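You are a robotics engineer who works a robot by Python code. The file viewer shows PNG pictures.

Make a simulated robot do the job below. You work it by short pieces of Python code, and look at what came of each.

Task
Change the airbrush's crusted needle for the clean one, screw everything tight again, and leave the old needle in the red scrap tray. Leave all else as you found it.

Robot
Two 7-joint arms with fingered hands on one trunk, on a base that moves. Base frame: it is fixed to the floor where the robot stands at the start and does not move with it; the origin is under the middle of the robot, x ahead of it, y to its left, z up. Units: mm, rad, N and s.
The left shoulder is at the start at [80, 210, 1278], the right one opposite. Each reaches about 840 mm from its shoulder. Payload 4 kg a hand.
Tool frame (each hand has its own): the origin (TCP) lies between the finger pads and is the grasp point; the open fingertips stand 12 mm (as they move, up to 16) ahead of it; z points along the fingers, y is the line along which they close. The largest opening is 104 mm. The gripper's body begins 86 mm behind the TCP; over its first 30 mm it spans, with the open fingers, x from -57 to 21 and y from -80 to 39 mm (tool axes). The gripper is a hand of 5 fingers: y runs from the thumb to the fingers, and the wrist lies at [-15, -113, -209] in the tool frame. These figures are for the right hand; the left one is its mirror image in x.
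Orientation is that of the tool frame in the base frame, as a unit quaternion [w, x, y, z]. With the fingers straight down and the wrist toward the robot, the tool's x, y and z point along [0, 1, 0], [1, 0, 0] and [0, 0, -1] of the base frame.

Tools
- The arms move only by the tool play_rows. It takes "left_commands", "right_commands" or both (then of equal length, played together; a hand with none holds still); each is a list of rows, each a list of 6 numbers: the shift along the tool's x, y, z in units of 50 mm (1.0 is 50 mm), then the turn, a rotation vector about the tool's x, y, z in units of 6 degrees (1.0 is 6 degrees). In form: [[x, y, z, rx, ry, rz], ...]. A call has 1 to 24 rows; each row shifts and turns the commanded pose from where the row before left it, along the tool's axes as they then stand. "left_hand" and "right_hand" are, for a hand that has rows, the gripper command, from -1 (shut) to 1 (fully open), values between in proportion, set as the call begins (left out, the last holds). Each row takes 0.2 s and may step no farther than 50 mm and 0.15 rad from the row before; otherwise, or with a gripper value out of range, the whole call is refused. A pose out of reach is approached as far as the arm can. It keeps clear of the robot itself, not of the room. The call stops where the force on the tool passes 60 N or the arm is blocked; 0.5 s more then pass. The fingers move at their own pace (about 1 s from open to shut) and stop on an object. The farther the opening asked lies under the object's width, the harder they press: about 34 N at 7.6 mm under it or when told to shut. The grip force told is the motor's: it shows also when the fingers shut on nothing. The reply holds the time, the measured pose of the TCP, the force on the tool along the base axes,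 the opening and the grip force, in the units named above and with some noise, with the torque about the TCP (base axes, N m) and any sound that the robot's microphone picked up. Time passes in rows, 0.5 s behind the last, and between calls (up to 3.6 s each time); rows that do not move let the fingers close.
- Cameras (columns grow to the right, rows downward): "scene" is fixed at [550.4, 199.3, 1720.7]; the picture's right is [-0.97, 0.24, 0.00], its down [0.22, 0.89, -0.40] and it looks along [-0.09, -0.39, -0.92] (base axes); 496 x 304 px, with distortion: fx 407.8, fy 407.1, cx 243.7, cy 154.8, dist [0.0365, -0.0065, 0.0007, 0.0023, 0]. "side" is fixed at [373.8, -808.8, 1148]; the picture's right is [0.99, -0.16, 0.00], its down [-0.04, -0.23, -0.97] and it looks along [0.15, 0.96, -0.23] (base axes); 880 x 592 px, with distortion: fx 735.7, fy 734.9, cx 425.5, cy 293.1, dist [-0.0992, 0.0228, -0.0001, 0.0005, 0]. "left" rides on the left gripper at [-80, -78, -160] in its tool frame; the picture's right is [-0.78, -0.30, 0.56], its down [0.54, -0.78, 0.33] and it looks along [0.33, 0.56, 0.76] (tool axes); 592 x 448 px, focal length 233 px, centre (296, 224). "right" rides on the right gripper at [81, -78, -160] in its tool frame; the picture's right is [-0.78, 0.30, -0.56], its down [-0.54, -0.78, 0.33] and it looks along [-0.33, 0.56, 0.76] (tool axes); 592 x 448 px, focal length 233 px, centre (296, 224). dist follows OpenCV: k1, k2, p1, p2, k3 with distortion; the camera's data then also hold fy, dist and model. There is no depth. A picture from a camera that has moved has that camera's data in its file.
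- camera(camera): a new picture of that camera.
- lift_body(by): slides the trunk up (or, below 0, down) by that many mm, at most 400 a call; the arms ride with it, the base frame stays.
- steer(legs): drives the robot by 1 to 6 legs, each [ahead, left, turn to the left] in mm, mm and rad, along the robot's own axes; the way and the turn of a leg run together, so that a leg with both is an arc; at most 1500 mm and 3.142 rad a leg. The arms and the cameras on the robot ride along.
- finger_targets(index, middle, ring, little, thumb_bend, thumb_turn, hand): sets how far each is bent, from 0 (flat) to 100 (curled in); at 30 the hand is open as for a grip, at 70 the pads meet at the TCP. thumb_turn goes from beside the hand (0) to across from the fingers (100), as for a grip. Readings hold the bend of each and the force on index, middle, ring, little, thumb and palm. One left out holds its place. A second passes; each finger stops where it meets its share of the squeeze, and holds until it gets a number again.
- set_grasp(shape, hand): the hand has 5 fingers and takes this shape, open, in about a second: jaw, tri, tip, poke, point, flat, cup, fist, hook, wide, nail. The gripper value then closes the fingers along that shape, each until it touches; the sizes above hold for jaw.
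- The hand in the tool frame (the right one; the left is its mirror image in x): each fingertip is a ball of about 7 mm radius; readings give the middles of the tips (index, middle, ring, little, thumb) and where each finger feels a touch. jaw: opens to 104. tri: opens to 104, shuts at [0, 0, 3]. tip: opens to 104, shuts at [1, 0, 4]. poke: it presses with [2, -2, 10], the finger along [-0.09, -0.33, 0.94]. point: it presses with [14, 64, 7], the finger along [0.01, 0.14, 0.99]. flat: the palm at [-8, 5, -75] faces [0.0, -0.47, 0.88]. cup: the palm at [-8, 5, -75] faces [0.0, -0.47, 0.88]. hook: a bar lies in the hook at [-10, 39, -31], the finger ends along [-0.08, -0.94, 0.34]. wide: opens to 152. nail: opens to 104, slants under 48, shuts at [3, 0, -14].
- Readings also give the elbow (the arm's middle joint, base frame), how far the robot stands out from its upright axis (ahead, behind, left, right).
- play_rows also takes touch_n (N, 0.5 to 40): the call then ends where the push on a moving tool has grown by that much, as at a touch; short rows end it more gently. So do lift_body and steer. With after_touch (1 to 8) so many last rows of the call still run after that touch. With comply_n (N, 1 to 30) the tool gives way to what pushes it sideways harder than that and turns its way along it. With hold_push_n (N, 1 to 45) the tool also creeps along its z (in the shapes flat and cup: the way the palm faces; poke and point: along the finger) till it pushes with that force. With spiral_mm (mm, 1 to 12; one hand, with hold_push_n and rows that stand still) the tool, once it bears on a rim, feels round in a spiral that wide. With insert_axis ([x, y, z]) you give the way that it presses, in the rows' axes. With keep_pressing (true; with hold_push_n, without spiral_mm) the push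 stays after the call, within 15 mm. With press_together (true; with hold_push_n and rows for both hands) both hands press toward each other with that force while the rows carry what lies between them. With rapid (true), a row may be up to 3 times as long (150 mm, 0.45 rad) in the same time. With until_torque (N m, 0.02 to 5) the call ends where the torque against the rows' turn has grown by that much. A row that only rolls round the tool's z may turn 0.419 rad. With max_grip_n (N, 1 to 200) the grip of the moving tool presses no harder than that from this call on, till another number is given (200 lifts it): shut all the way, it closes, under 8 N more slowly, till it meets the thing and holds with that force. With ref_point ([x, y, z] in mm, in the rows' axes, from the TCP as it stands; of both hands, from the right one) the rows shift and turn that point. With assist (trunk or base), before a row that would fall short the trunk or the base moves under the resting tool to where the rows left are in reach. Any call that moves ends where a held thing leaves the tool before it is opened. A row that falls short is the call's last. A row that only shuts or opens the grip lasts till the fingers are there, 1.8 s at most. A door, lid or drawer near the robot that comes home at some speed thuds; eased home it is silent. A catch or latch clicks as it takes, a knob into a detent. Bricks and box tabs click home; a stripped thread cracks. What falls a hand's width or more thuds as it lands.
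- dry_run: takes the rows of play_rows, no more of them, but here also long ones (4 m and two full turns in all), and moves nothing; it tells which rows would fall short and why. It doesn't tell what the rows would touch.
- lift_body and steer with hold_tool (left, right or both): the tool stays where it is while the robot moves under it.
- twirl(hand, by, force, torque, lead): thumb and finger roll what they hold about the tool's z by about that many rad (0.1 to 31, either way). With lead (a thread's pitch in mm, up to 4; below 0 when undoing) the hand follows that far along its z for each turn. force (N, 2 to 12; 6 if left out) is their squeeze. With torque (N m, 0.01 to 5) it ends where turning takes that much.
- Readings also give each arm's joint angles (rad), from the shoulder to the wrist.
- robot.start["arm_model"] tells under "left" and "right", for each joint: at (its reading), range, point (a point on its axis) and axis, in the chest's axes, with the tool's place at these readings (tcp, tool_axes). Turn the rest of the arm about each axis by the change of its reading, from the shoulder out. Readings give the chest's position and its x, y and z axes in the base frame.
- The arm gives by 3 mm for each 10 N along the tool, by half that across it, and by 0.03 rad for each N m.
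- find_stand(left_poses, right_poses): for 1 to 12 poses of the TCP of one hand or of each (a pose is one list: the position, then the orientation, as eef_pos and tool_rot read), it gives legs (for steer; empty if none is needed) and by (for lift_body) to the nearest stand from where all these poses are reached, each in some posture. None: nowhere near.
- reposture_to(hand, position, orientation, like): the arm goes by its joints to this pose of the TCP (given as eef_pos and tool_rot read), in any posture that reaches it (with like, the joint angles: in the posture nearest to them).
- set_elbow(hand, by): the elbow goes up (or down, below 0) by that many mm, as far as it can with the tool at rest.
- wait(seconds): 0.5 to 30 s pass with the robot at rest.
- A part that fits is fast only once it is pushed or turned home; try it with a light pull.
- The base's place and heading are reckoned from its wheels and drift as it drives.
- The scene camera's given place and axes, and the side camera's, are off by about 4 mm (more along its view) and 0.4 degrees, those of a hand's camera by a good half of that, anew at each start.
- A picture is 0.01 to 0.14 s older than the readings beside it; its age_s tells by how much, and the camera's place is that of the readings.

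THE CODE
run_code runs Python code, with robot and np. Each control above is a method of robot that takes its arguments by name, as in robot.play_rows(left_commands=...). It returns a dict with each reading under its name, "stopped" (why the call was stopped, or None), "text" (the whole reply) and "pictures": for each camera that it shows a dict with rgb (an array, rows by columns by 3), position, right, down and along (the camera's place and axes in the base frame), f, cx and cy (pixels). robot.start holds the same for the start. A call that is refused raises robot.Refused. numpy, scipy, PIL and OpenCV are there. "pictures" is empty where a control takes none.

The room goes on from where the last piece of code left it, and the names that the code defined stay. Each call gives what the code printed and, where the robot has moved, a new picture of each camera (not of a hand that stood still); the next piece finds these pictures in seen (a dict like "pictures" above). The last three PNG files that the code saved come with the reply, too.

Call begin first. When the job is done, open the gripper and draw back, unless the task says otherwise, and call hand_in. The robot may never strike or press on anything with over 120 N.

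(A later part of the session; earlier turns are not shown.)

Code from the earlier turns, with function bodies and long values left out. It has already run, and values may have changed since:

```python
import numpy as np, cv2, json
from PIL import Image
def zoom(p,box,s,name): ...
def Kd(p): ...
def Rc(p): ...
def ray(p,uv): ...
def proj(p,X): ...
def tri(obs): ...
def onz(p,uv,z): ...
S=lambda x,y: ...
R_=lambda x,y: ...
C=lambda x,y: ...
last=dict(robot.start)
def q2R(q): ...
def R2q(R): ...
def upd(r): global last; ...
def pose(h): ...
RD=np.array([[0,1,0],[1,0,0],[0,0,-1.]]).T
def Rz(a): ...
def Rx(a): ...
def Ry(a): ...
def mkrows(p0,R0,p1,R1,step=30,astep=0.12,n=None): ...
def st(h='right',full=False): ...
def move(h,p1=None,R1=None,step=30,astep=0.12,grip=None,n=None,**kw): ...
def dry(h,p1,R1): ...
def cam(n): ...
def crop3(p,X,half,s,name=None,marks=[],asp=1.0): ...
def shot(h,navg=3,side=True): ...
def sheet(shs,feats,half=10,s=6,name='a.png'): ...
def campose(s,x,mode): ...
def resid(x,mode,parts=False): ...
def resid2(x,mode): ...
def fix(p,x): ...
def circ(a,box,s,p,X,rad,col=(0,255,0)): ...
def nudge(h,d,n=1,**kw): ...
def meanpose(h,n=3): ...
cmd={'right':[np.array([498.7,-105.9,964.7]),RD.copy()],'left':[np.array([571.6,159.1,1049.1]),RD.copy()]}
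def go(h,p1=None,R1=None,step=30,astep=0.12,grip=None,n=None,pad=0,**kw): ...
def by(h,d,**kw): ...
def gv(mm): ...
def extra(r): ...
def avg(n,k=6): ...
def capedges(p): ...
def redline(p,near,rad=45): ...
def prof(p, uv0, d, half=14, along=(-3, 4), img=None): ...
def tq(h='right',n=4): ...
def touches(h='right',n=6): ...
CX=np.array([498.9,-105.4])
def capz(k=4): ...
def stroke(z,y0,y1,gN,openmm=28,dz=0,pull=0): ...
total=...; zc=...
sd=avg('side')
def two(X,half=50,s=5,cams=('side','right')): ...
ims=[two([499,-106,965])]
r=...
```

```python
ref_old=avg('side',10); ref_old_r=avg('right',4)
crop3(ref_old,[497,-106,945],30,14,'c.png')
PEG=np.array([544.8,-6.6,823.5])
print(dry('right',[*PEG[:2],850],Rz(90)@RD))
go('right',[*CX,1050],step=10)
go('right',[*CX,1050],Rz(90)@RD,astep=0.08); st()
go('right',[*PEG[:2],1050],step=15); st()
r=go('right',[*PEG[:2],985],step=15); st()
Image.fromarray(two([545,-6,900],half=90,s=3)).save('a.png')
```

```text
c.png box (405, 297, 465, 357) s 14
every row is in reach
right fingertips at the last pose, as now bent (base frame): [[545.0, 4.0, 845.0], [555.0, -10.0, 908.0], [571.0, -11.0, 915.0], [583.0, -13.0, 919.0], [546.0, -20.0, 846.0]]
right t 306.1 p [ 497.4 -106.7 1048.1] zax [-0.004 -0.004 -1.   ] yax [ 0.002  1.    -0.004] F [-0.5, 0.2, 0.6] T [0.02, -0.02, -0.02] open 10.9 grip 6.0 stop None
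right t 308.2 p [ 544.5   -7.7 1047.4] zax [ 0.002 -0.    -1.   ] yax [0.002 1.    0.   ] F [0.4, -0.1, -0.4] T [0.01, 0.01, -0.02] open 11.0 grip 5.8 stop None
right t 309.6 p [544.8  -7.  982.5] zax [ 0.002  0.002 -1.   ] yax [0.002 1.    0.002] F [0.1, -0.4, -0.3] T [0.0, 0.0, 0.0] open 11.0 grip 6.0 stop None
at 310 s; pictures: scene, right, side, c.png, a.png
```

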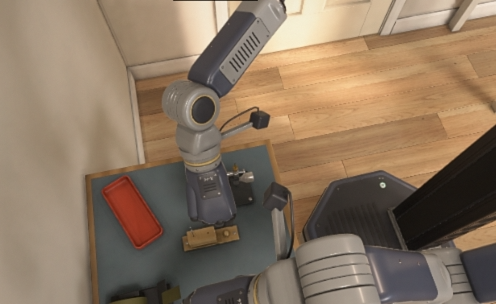

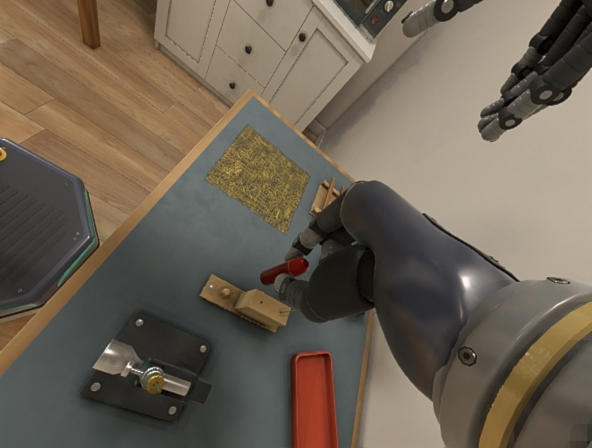

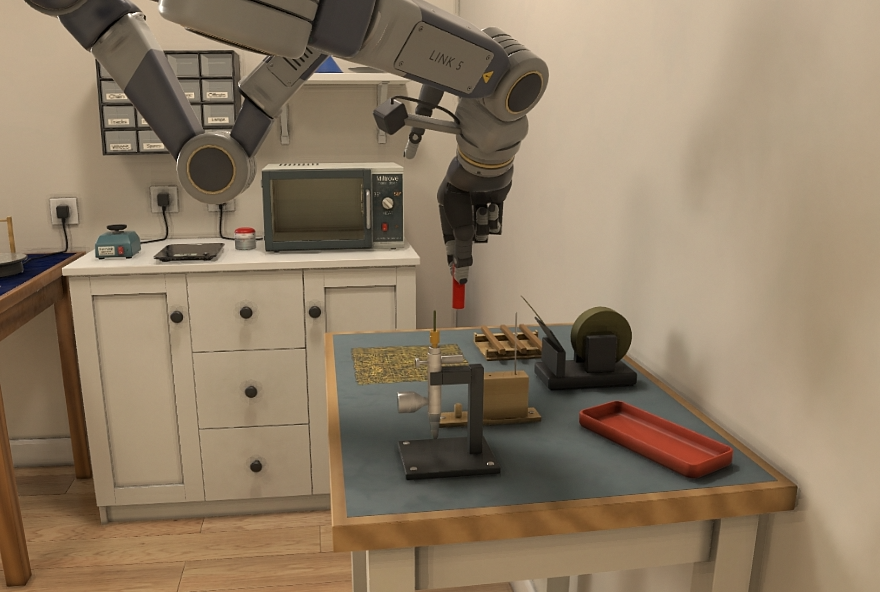

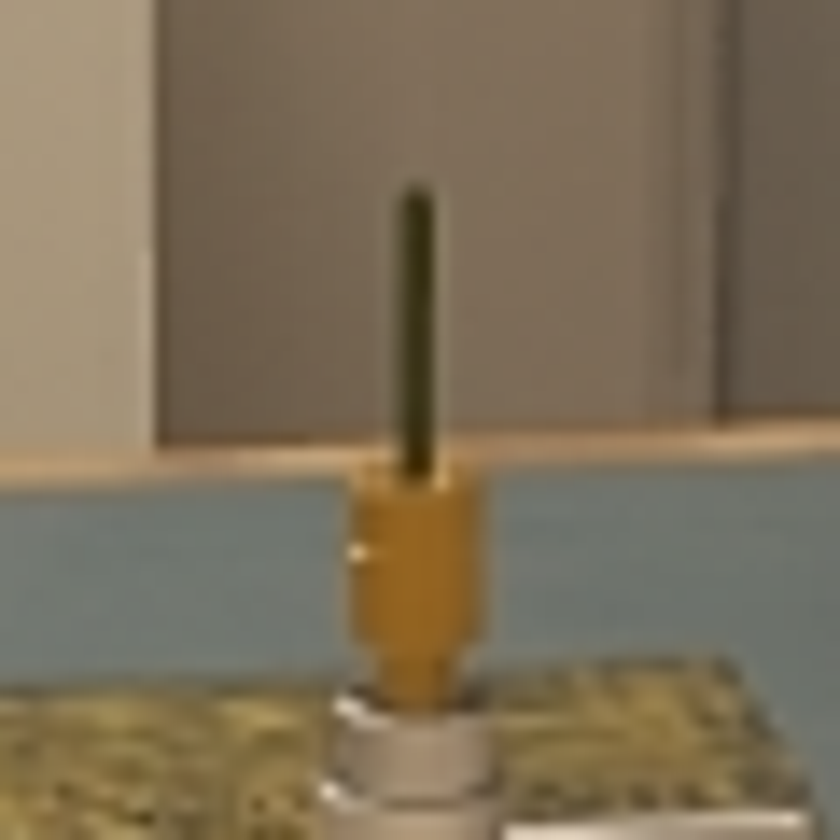

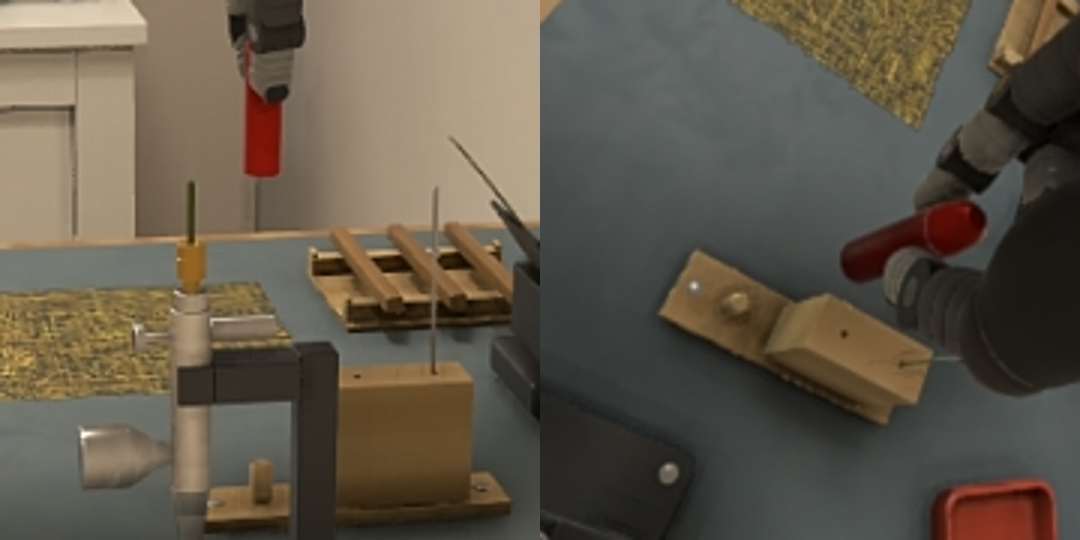

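```python
r=go('right',[*PEG[:2],920],step=10,touch_n=4); st()
sd1=cam('side'); Image.fromarray(sd1['rgb']).crop((340,130,600,460)).resize((780,990),Image.BICUBIC).save('b.png')
r=go('right',[*PEG[:2],876],step=6,touch_n=3); st()
Image.fromarray(two([545,-6,835],half=30,s=9)).save('a.png')
```

```text
right t 312.5 p [544.1  -6.8 917.4] zax [ 0.002 -0.    -1.   ] yax [0.002 1.    0.   ] F [-0.2, -0.2, -0.7] T [0.0, 0.04, 0.0] open 10.9 grip 6.0 stop None
right t 315.2 p [544.8  -8.5 874.5] zax [ 0.004  0.002 -1.   ] yax [0.002 1.    0.002] F [0.8, -0.1, -0.2] T [-0.06, 0.01, -0.02] open 10.8 grip 6.0 stop None
at 315 s; pictures: scene, right, side, b.png, a.png
```

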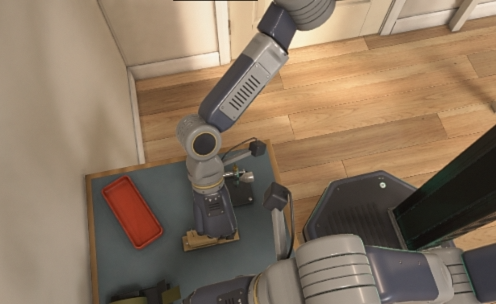

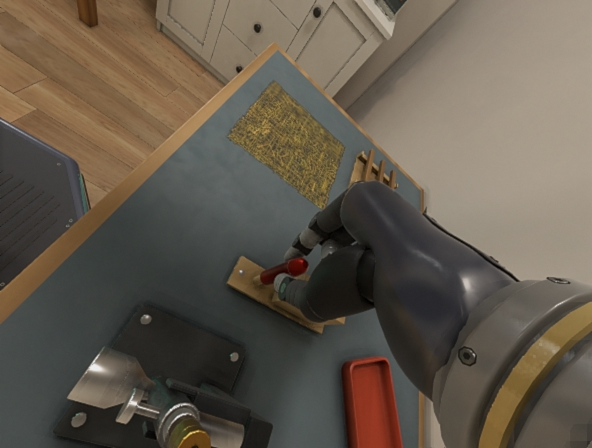

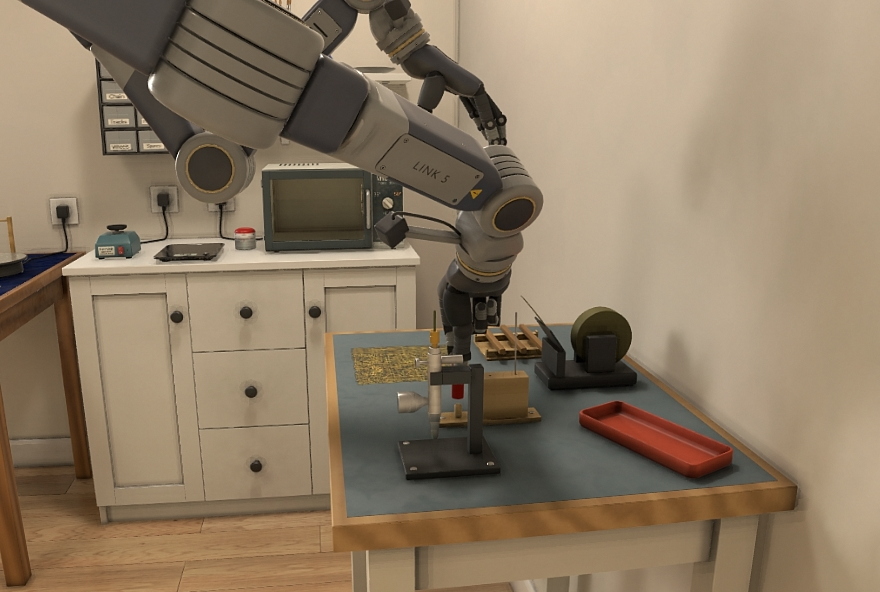

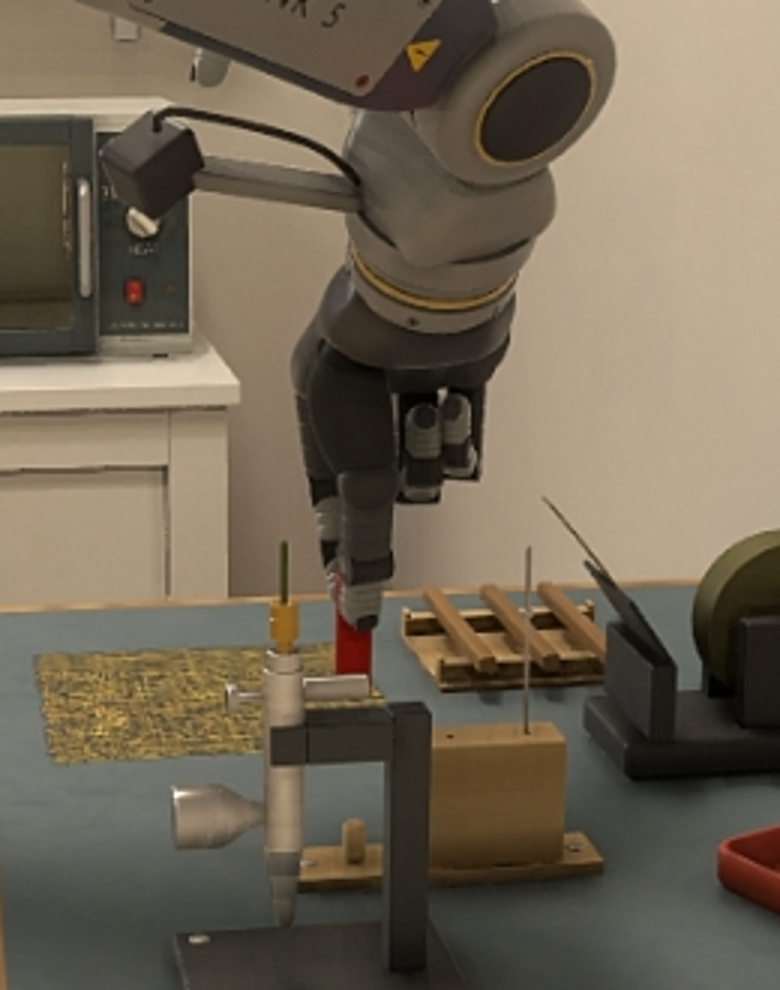

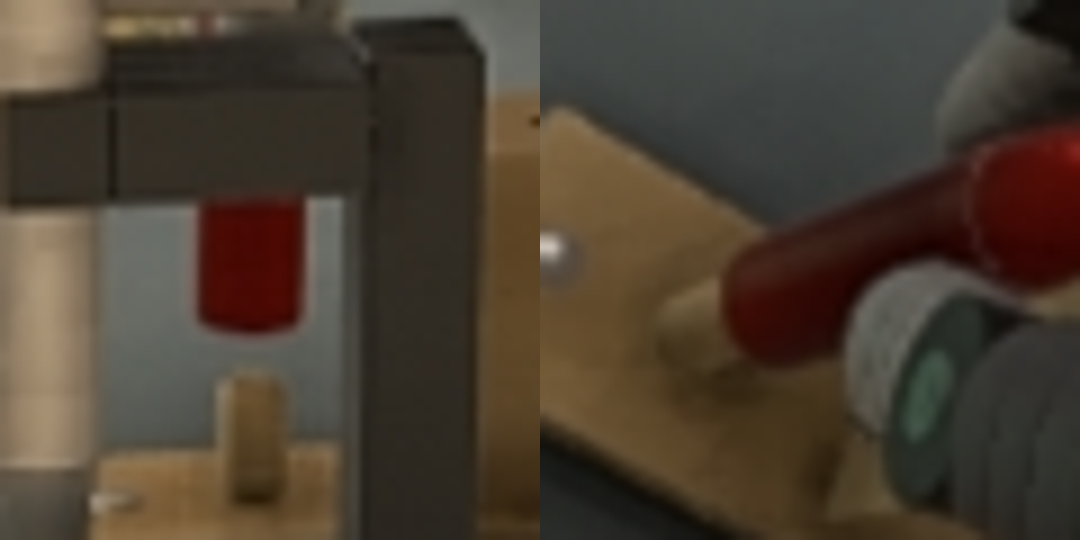

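```python
by('right',[0.2,0.7,0],n=1)
r=by('right',[0,0,-19],step=2,touch_n=2.5,pad=2); st(); extra(r)
ims=[two([545,-6,835],half=30,s=8)]
if not r['stopped']:
    r=by('right',[0,0,-9],step=1,touch_n=2,pad=2); st(); extra(r)
ims.append(two([545,-6,835],half=30,s=8))
Image.fromarray(np.vstack(ims)).save('a.png'); print(cmd['right'][0])
```

```text
right t 318.4 p [544.   -7.7 854.5] zax [ 0.004  0.002 -1.   ] yax [0.002 1.    0.002] F [0.4, 0.6, -0.7] T [0.0, 0.04, 0.0] open 9.5 grip 6.0 stop None
right_mean force: [-0.07, -0.08, -0.22]
right_touch: [[0.3, 7.2, 4.0], -, -, -, [1.1, -7.6, 2.4]]
STOP stopped in row 10 (right hand): the force on the tool changed by as much as was asked; the commanded pose now lies on the row's line, as far along as the tool got
right t 320.9 p [544.5  -7.6 849. ] zax [ 0.004  0.002 -1.   ] yax [0.002 1.    0.002] F [-0.5, 0.9, 1.0] T [0.0, 0.0, 0.0] open 10.4 grip 6.0 stop stopped in row 10 (right hand): the force on the tool changed by as much as was asked; the commanded pose now lies on the row's line, as far along as the tool got
right_touch: [[-0.3, 7.2, 4.1], -, -, -, [0.4, -7.8, 3.1]]
stopped in row 10 (right hand): the force on the tool changed by as much as was asked; the commanded pose now lies on the row's line, as far along as the tool got
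[544.5  -7.6 849. ]
at 321 s; pictures: scene, right, side, a.png
```

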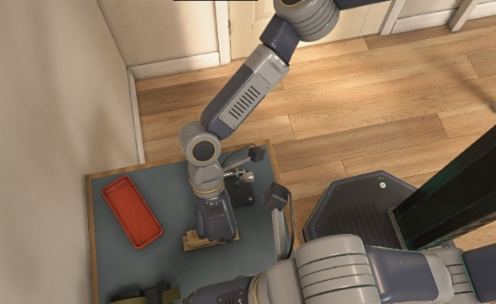

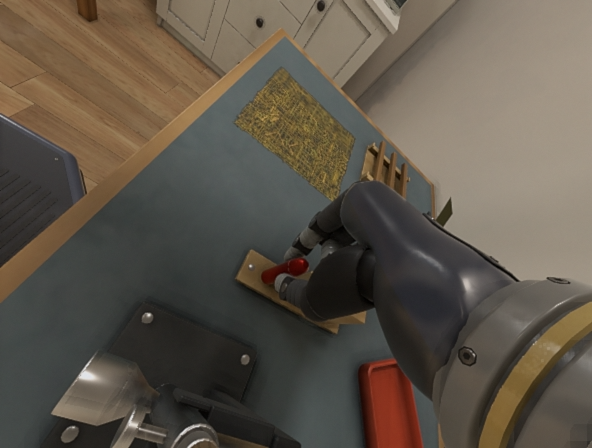

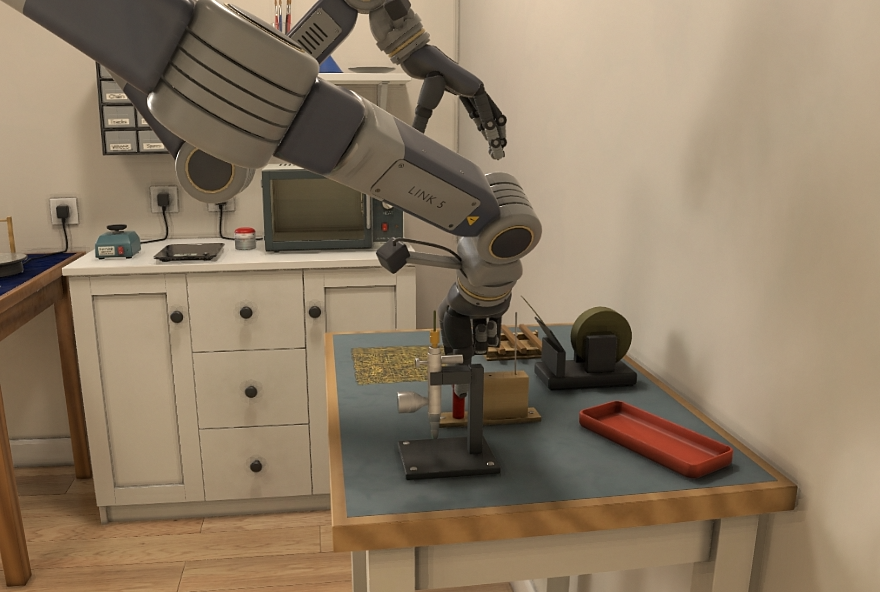

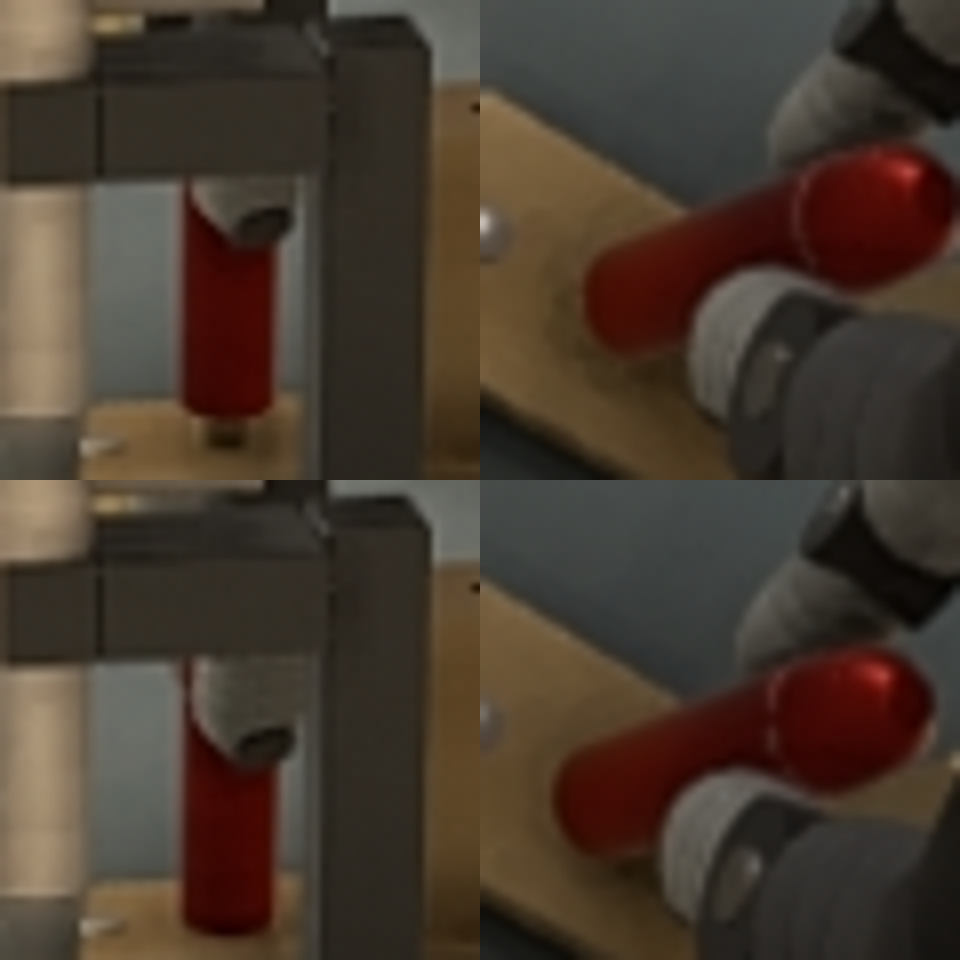

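```python
cmd['right']=[np.array([545.0,-5.9,851.0]),Rz(90)@RD]; CAPPEG=cmd['right'][0].copy()
dlog={'right':[],'left':[]}
def go(h,p1=None,R1=None,step=30,astep=0.12,grip=None,n=None,pad=0,**kw):
    p0,R0=cmd[h]
    p1=p0 if p1 is None else np.array(p1,float); R1=R0 if R1 is None else R1
    rows=mkrows(p0,R0,p1,R1,step,astep,n)+[[0]*6]*pad
    for i in range(0,len(rows),24):
        a={h+'_commands':rows[i:i+24]}
        if grip is not None: a[h+'_hand']=grip
        r=upd(robot.play_rows(**a,**kw))
        if r['stopped']:
            print('STOP',r['stopped']); pm,Rm=pose(h)
            off=np.mean(dlog[h][-8:],0) if dlog[h] else np.zeros(3)
            if "on the row's line" in r['stopped'] and np.linalg.norm(p1-p0)>0 and np.allclose(R0,R1,atol=1e-6):
                u=(p1-p0)/np.linalg.norm(p1-p0); cmd[h]=[p0+u*np.clip(np.dot(pm-off-p0,u),0,np.linalg.norm(p1-p0)),R0.copy()]
            else: cmd[h]=[pm-off,Rm]
            return r
    cmd[h]=[p1.copy(),R1.copy()]; dlog[h].append(pose(h)[0]-p1)
    return r
go('right',grip=gv(26),n=4); st()
a=two([545,-6,845],half=30,s=8)
r=by('right',[0,0,45],step=5,touch_n=3); st()
r=by('right',[0,0,130],step=20); st()
b=two([545,-6,845],half=30,s=8)
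Image.fromarray(np.vstack([a,b])).save('a.png')
```

```text
right t 322.9 p [544.9  -7.5 848.6] zax [ 0.004  0.002 -1.   ] yax [0.002 1.    0.002] F [-0.2, 0.4, -0.5] T [0.02, -0.01, 0.03] open 25.3 grip 0.1 stop None
right t 325.1 p [544.4  -7.7 893.1] zax [ 0.004  0.002 -1.   ] yax [0.002 1.    0.002] F [-0.3, 0.3, 0.4] T [-0.01, -0.03, -0.04] open 25.3 grip 0.1 stop None
right t 327.5 p [ 544.7   -6.9 1022.6] zax [ 0.004  0.002 -1.   ] yax [0.002 1.    0.002] F [0.6, -0.6, 0.6] T [-0.04, 0.0, -0.02] open 25.3 grip 0.2 stop None
at 328 s; pictures: scene, right, side, a.png
```

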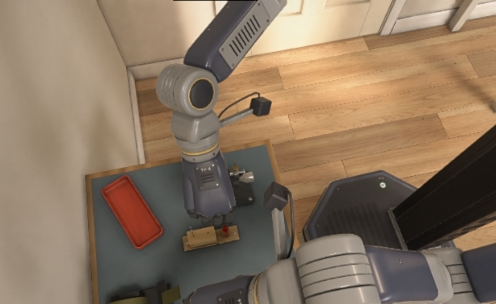

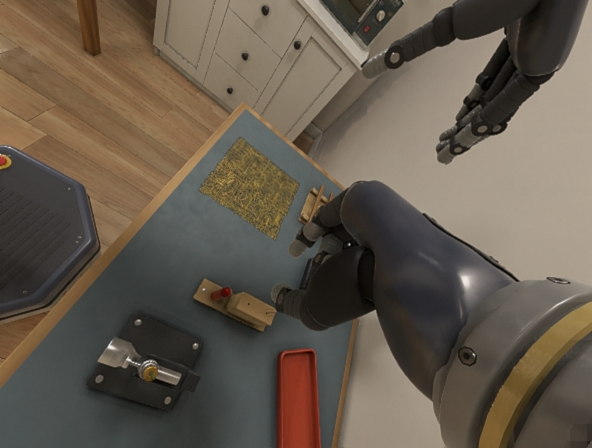

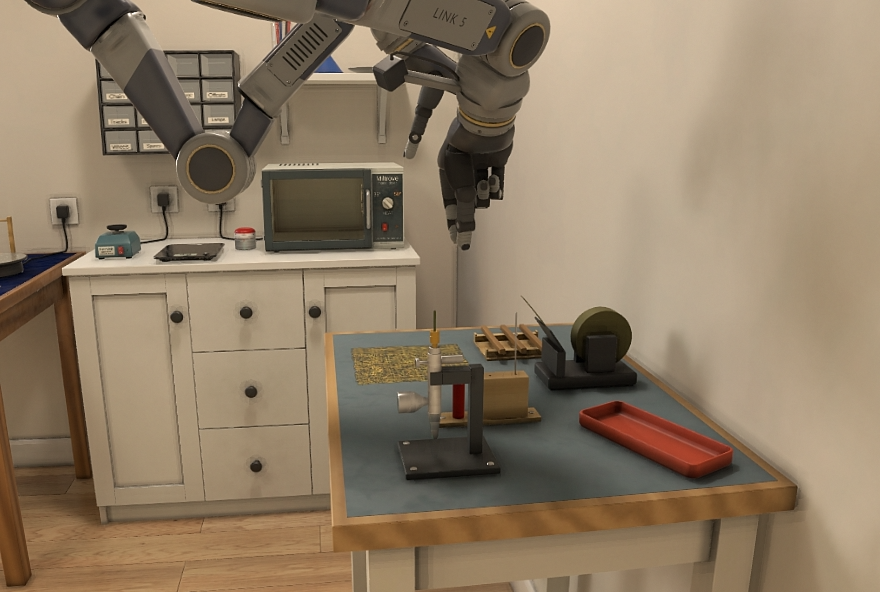

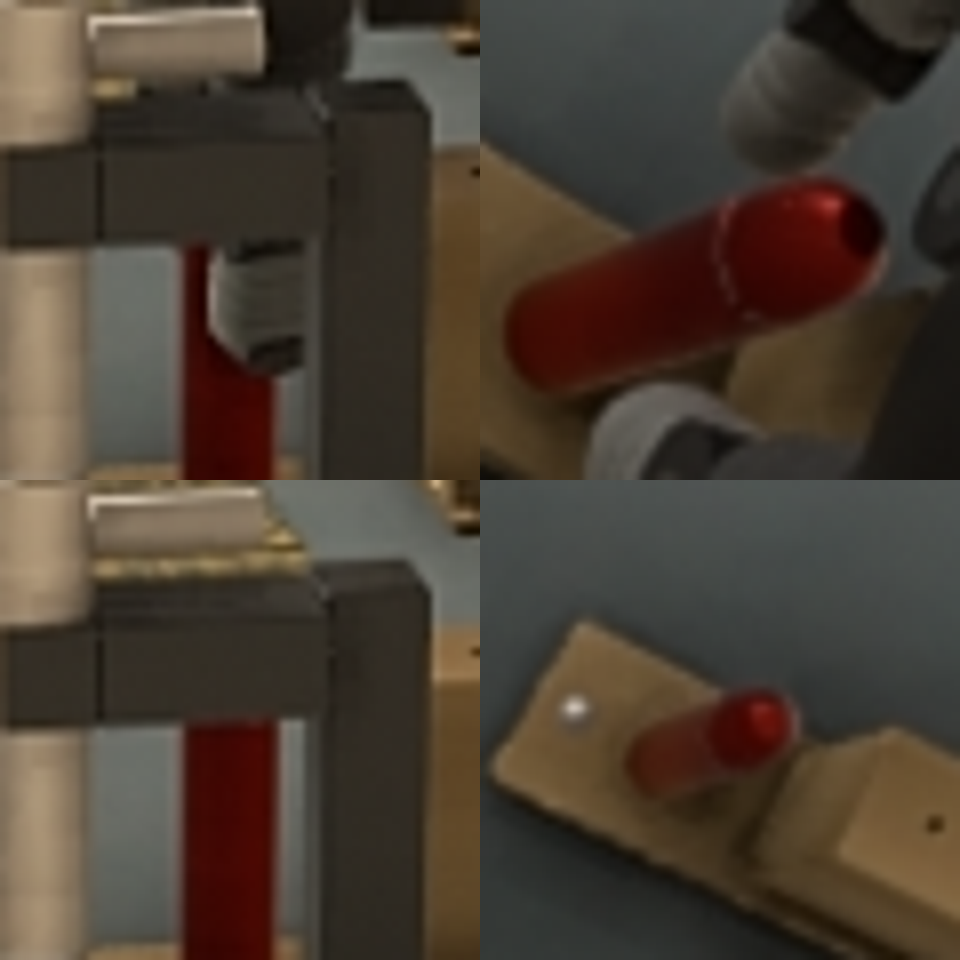

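```python
go('right',[*CX,1030],Rz(45)@RD,step=20); st()
r=upd(robot.set_grasp(shape='fist',hand='left')); st('left',True)
pl,Rl=pose('left'); cmd['left']=[np.array([571.6,159.1,pl[2]]),RD.copy()]
TL=np.array([-80,-78,-160.])
def lpose(camp,yaw,pitch,roll=0):
    R=Rz(yaw)@Ry(-pitch)@RD@Rz(roll); return np.array(camp,float)-R@TL,R
def lfake(p,R):
    return dict(position=p+R@TL,right=R@np.array([-0.776,-0.296,0.557]),down=R@np.array([0.535,-0.777,0.333]),along=R@np.array([0.334,0.556,0.761]),f=233.4,cx=296,cy=224)
for camp,yaw,pitch in [([390,-100,990],20,40),([390,-100,990],10,40),([395,-80,990],5,40),([395,-80,990],5,25),([390,-100,990],15,25)]:
    p,R=lpose(camp,yaw,pitch); c=lfake(p,R)
    print(camp,yaw,pitch,'tcp',p.round(),'wrist',(p+R@[15,-113,-209]).round(),'uv',proj(c,[[499,-105,943],[499,-105,1000],[499,-105,840]]).round().tolist(),'depth',((np.array([499,-105,943])-c['position'])@c['along']).round())
    print('   ',dry('left',p,R).split('\n')[0])
```

```text
right t 329.3 p [ 497.1 -106.6 1025.7] zax [ 0.006  0.008 -1.   ] yax [0.711 0.704 0.01 ] F [-0.6, -0.2, 1.2] T [0.02, 0.01, 0.03] open 25.3 grip 0.1 stop None
left t 330.9 p [ 570.6  157.6 1108.4] zax [-0.003  0.    -1.   ] yax [ 1.     0.    -0.003] F [-0.2, 0.6, -0.3] T [0.01, 0.0, -0.01] open 0.1 grip 0.1 stop None
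  tips [[-7.4, -4.3, -54.4], [8.7, -8.2, -51.8], [24.8, -10.7, -56.8], [38.0, -11.7, -61.4], [-31.9, 32.0, -22.1]] ff [0.0, 0.1, 0.0, 0.0, 0.0, 0.0] bend [97.0, 96.0, 96.0, 96.0, 0.0, 33.0] j [-0.068, 0.698, -0.04, 1.653, -0.04, -1.707, 0.089]
[390, -100, 990] 20 40 tcp [515.  31. 918.] wrist [ 303.  -31. 1005.] uv [[493.0, 157.0], [418.0, 14.0], [584.0, 333.0]] depth 89.0
    every row is in reach
[390, -100, 990] 10 40 tcp [536.   7. 918.] wrist [ 316.  -17. 1005.] uv [[439.0, 182.0], [366.0, 61.0], [533.0, 337.0]] depth 100.0
    every row is in reach
[395, -80, 990] 5 40 tcp [550.  14. 918.] wrist [ 329.   10. 1005.] uv [[470.0, 170.0], [395.0, 34.0], [564.0, 338.0]] depth 92.0
    every row is in reach
[395, -80, 990] 5 25 tcp [526.  12. 878.] wrist [ 334.   10. 1020.] uv [[427.0, 110.0], [354.0, -57.0], [491.0, 256.0]] depth 94.0
    every row is in reach
[390, -100, 990] 15 25 tcp [503.  13. 878.] wrist [ 315.  -22. 1020.] uv [[422.0, 111.0], [349.0, -50.0], [486.0, 254.0]] depth 96.0
    every row is in reach
at 331 s; pictures: scene, right, left, side
```

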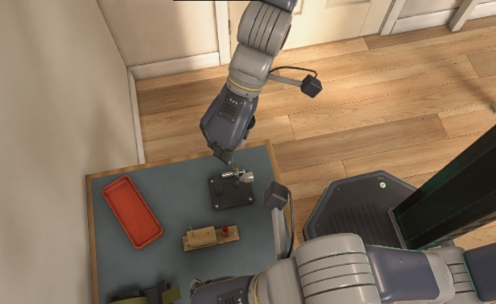

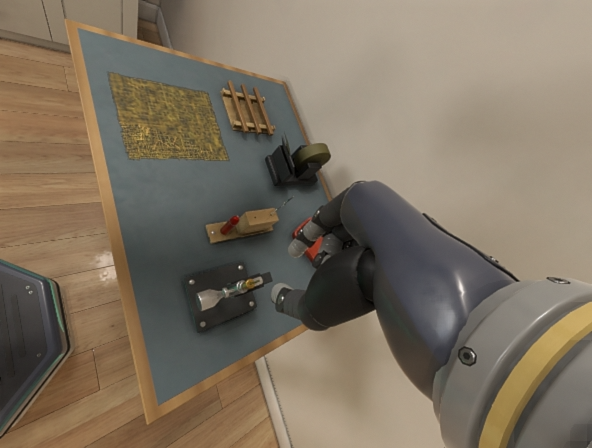

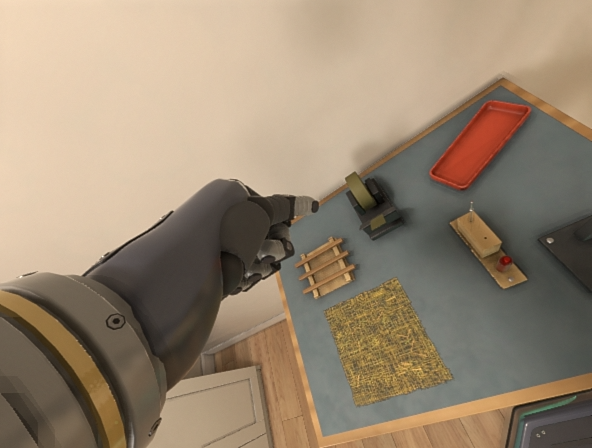

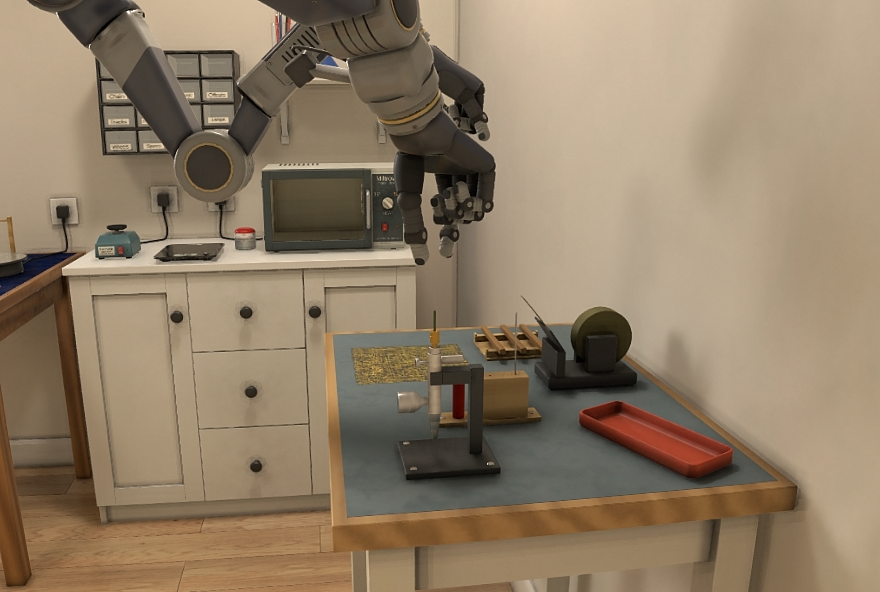

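```python
LV=lpose([390,-100,990],20,40)
r=go('left',[470,130,1010],LV[1],step=20,astep=0.08); st('left',True); print(last['left_elbow'])
r=go('left',LV[0]+[-25,30,20],step=15,touch_n=5); st('left')
r=go('left',LV[0],step=10,touch_n=5); st('left',True); print(last['left_elbow'])
ref_old_l=avg('left',8)
crop3(ref_old_l,[499,-105,943],70,7,'a.png');
```

```text
left t 334.1 p [ 468.2  129.6 1011.5] zax [ 0.601  0.218 -0.769] yax [0.723 0.262 0.639] F [-0.1, 0.7, -0.8] T [-0.01, -0.01, 0.04] open 96.2 grip 0.1 stop None
  tips [[-6.8, -5.4, -57.9], [9.3, -7.1, -58.7], [25.1, -10.3, -61.9], [37.0, -10.1, -66.6], [-20.1, 18.3, -18.9]] ff [0.0, 0.0, 0.0, 0.0, 0.1, 0.0] bend [100.0, 100.0, 100.0, 100.0, 85.0, 85.0] j [-0.325, -0.185, -0.302, 1.864, -1.276, -1.018, 1.285]
[12.4, 240.1, 1047.6]
left t 338.5 p [489.6  59.9 939.5] zax [ 0.601  0.218 -0.769] yax [0.723 0.262 0.639] F [0.5, 0.1, -0.9] T [-0.02, -0.02, 0.01] open 96.2 grip 0.0 stop None
left t 340.6 p [515.1  30.7 919.8] zax [ 0.601  0.218 -0.769] yax [0.723 0.262 0.639] F [-1.0, 0.7, -0.1] T [0.0, -0.03, -0.01] open 96.2 grip 0.1 stop None
  tips [[-6.8, -5.4, -57.9], [9.3, -7.1, -58.7], [25.1, -10.3, -61.9], [37.0, -10.1, -66.6], [-20.1, 18.3, -18.9]] ff [0.0, 0.0, 0.0, 0.1, 0.0, 0.0] bend [100.0, 100.0, 100.0, 100.0, 85.0, 85.0] j [-0.461, 0.168, -0.449, 1.251, -1.312, -1.213, 1.669]
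[109.9, 202.4, 1037.5]
a.png box (424, 91, 564, 231) s 7
at 341 s; pictures: scene, left, side, a.png
```

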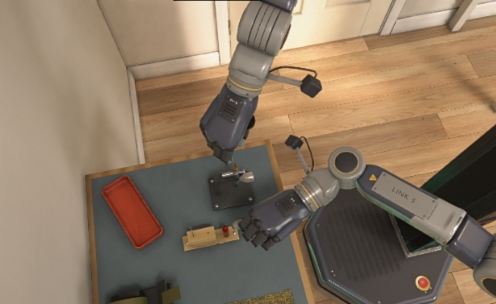

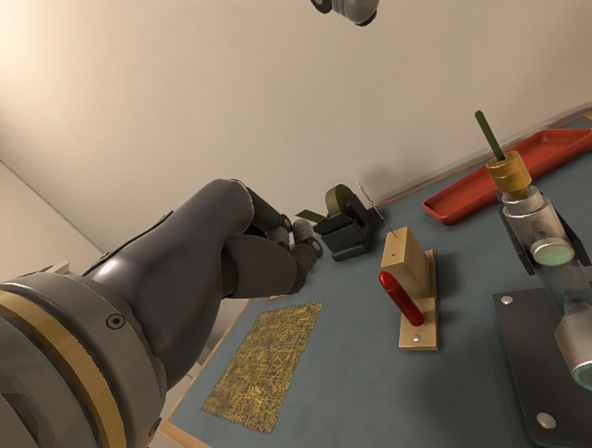

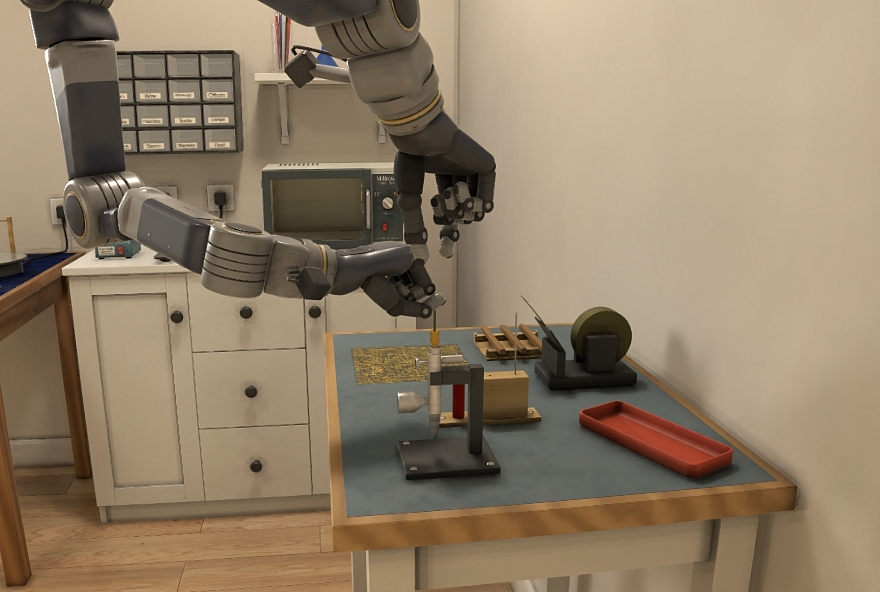

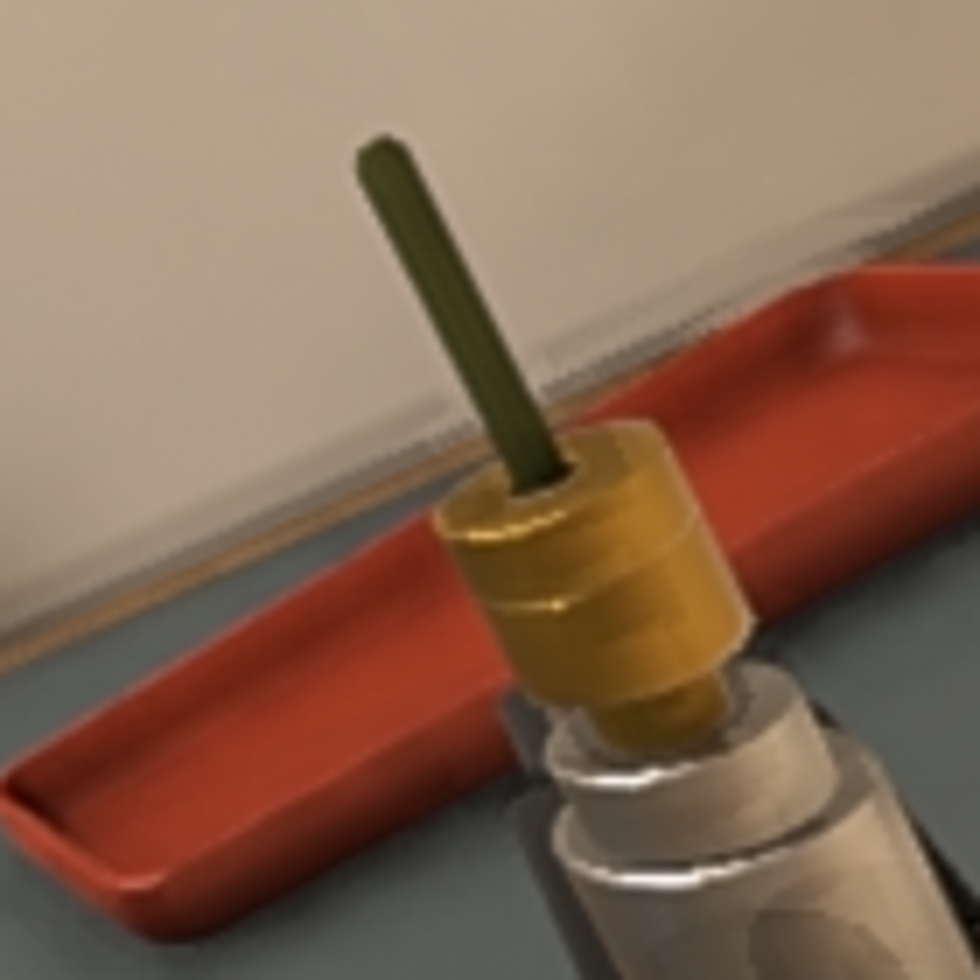

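```python
def rect(p,C,hw=20,hh=25,s=10,grid=True,raw=False):
    C=np.array(C,float); d=C-p['position']; d[2]=0; d/=np.linalg.norm(d); e=np.array([d[1],-d[0],0])
    a=(np.arange(2*hw*s)+.5)/s-hw; b=hh-(np.arange(2*hh*s)+.5)/s
    X=C+a[None,:,None]*e+b[:,None,None]*np.array([0,0,1.])
    c=(X-p['position'])@Rc(p).T; K,D=Kd(p)
    x=c[...,0]/c[...,2];y=c[...,1]/c[...,2];r2=x*x+y*y;k=1+D[0]*r2+D[1]*r2*r2
    xd=x*k+2*D[2]*x*y+D[3]*(r2+2*x*x); yd=y*k+D[2]*(r2+2*y*y)+2*D[3]*x*y
    src=(p['f32'] if 'f32' in p else p['rgb']).astype(np.float32)
    im=cv2.remap(src,(xd*K[0,0]+K[0,2]).astype(np.float32),(yd*K[1,1]+K[1,2]).astype(np.float32),cv2.INTER_CUBIC)
    if raw: return im,e
    im=np.clip(im,0,255).astype(np.uint8).copy()
    if grid:
        for t in range(-hw,hw+1):
            cv2.line(im,(int((t+hw)*s),0),(int((t+hw)*s),12 if t%5==0 else 5),(0,255,255),1)
        for t in range(-hh,hh+1):
            z=C[2]+t
            cv2.line(im,(0,int((hh-t)*s)),(12 if round(z)%5==0 else 5,int((hh-t)*s)),(0,255,255),1)
            if round(z)%10==0: cv2.putText(im,str(int(round(z))),(14,int((hh-t)*s)+4),0,0.4,(0,255,255),1)
        im[::8,hw*s]=(0,255,0)
    return im
# freeze camera data, shifted so that the chuck's axis lies at AX in both
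AX=np.array([498.9,-105.4,943.])
def anchored(p,uv,X):
    d=dict(p); o,v=ray(p,uv); t=np.dot(np.array(X)-o,v); d['position']=np.array(X)-t*v; return d
SIDE0=anchored(ref_old,(405+418/14-.5,297+478/14-.5),AX)
LEFT0=anchored(ref_old_l,(424+548/7-.5,91+483/7-.5),AX)
print(SIDE0['position']-ref_old['position'],LEFT0['position']-ref_old_l['position'])
def look(C=None,hw=22,hh=25,s=10,k=4,name='a.png',cams=('side','left')):
    C=AX if C is None else C; out=[]; res={}
    for c in cams:
        p=avg(c,k); b={'side':SIDE0,'left':LEFT0}[c]
        q=dict(b); q['f32']=p['f32']; q['rgb']=p['rgb']; res[c]=q
        out.append(rect(q,C,hw,hh,s))
    im=np.hstack(out)
    if name: Image.fromarray(im).save(name)
    res['im']=im
    return res
Image.fromarray(np.hstack([rect(SIDE0,AX,20,30,12),rect(LEFT0,AX,20,30,12)])).save('b.png')
print(np.round(dlog['right'],1))
go('right',[*CX,1020],RD,grip=gv(28)); st()
r=go('right',[*CX,975],step=10,touch_n=3); st()
r=go('right',[*CX,950],step=5,touch_n=3); st(full=True)
L=look(hw=25,hh=35);
```

```text
[ 3.19480432 -0.21501471  1.15532147] [0.24552353 1.73407911 0.28987525]
[[-0.1 -1.6 -2.4]
 [-0.6 -1.8 -2.9]
 [-0.3 -1.  -3.4]
 [-1.8 -1.2 -4.3]]
right t 342.4 p [ 498.7 -107.1 1017. ] zax [ 0.003  0.003 -1.   ] yax [ 1.    -0.008  0.003] F [-0.1, 0.2, -0.6] T [-0.01, 0.0, -0.05] open 27.0 grip 0.0 stop None
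right t 345.2 p [ 497.9 -106.4  972.6] zax [ 0.003 -0.    -1.   ] yax [ 1.    -0.003  0.003] F [1.1, -0.2, 0.5] T [0.0, 0.01, 0.0] open 27.0 grip 0.2 stop None
right t 346.7 p [ 497.8 -106.6  947.6] zax [ 0.003 -0.    -1.   ] yax [ 1.    -0.003  0.003] F [-0.8, 0.8, 0.0] T [0.02, 0.04, -0.03] open 27.0 grip 0.0 stop None
  tips [[-0.1, 20.9, 3.8], [-7.8, -3.2, -47.1], [-25.2, -6.8, -55.8], [-36.9, -7.9, -61.4], [0.1, -21.8, 3.2]] ff [0.1, 0.0, 0.0, 0.0, 0.0, 0.0] bend [58.0, 93.0, 95.0, 96.0, 60.0, 100.0] j [0.686, 1.122, -1.885, 1.716, 0.417, -1.155, 1.37]
at 347 s; pictures: scene, right, side, b.png, a.png
```

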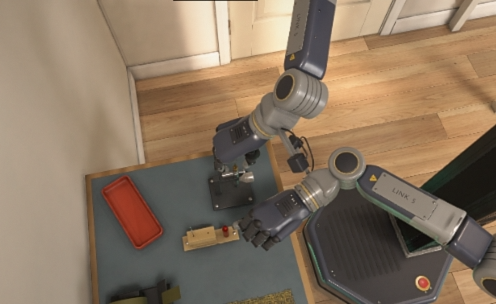

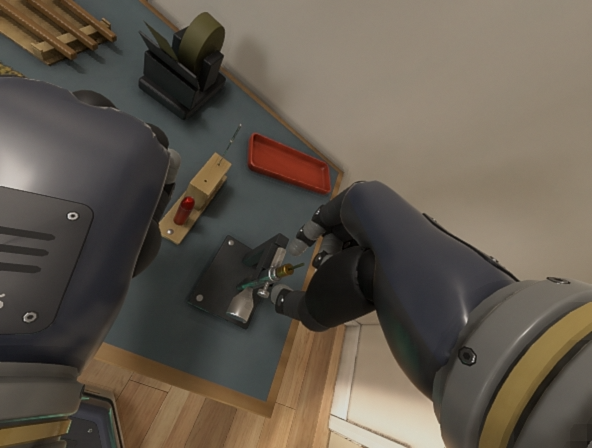

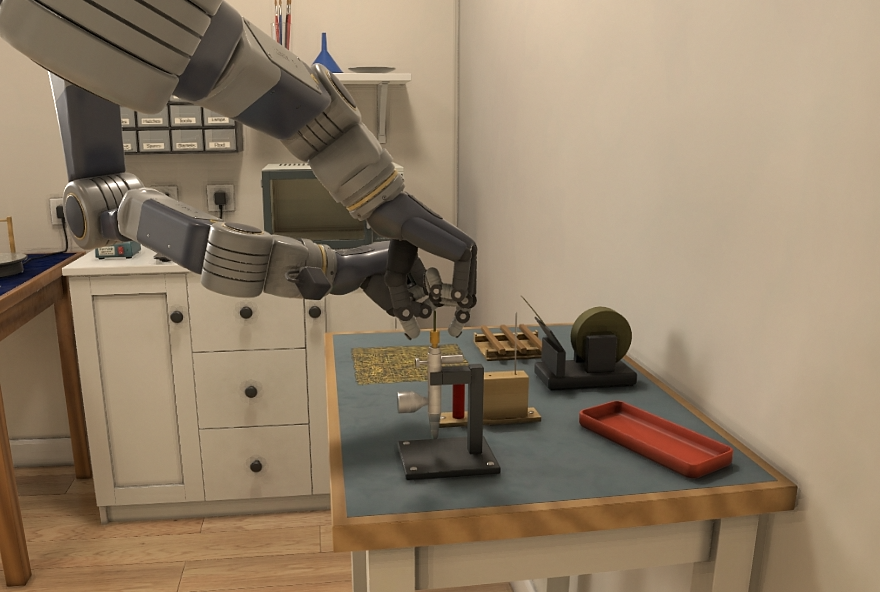

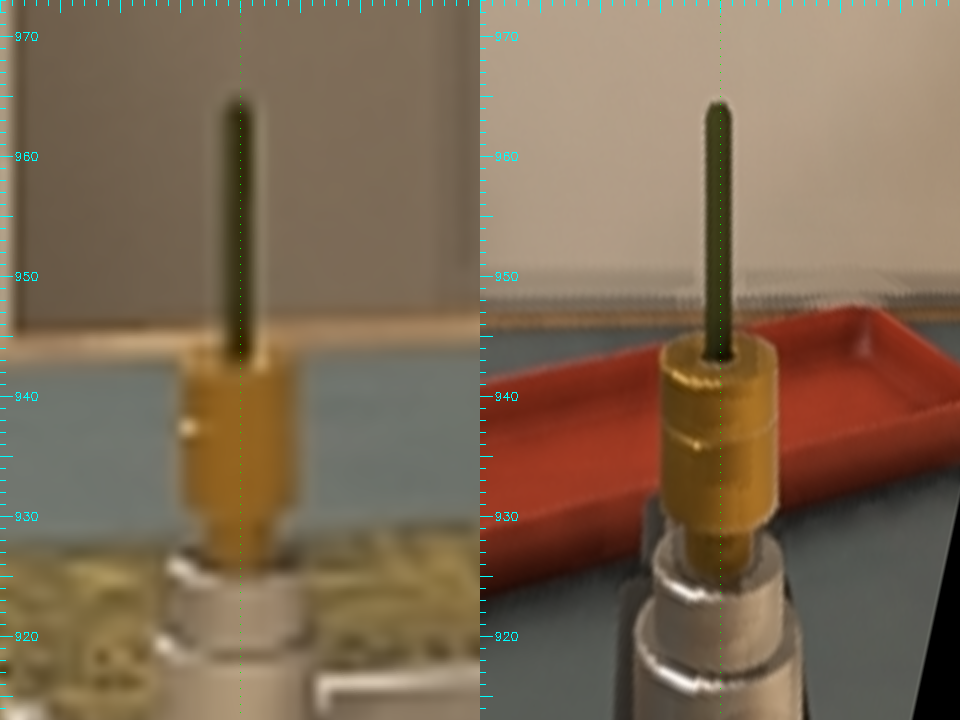

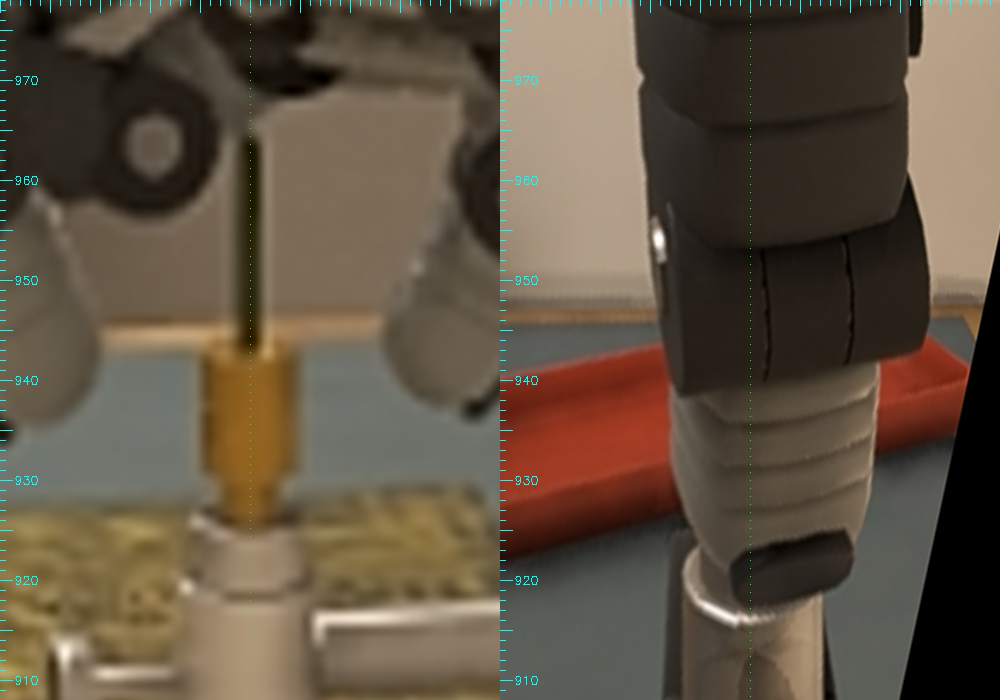

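```python
go('right',grip=gv(18),n=4)
r=go('right',[499.2,-105.4,946],step=2,touch_n=2); st()
L0=look(name=None)
r=go('right',grip=-1,n=9,max_grip_n=12); print(touches(),last['right_fingertips'][0],last['right_fingertips'][4])
L1=look(name=None)
Image.fromarray(np.vstack([L0['im'],L1['im']])).save('a.png')
for yaw in (6,12,20,30):
    r=go('right',None,Rz(yaw)@RD,astep=0.05); t=touches(); print(yaw,t)
    if r['stopped'] or abs(t[4][0])>4: break
L=look(name='b.png');
```

```text
right t 349.4 p [ 499.3 -106.9  943.3] zax [ 0.003 -0.    -1.   ] yax [ 1.    -0.003  0.003] F [0.3, 0.1, -0.1] T [0.02, -0.04, 0.0] open 19.1 grip 0.1 stop None
([[0.1, 4.1, 4.0], [-1.5, -5.2, 1.9]], 'Ttool', array([-0.037,  0.005,  0.01 ]), 'Ftool', array([ 3.3,  1.8, -0. ]), 'open', 6.7, 11.6) [1.2, 8.5, 3.8] [0.2, -10.2, 1.9]
6 ([[0.1, 4.0, 3.8], [-1.0, -4.8, 1.8]], 'Ttool', array([-0.035, -0.005,  0.035]), 'Ftool', array([3. , 2.7, 0. ]), 'open', 6.4, 12.0)
12 ([[-3.1, 2.0, 7.7], [-2.8, -2.4, 1.1]], 'Ttool', array([-0.022,  0.046, -0.008]), 'Ftool', array([ 8.1,  0.5, -0.1]), 'open', 0.1, 12.9)
at 363 s; pictures: scene, right, side, a.png, b.png
```

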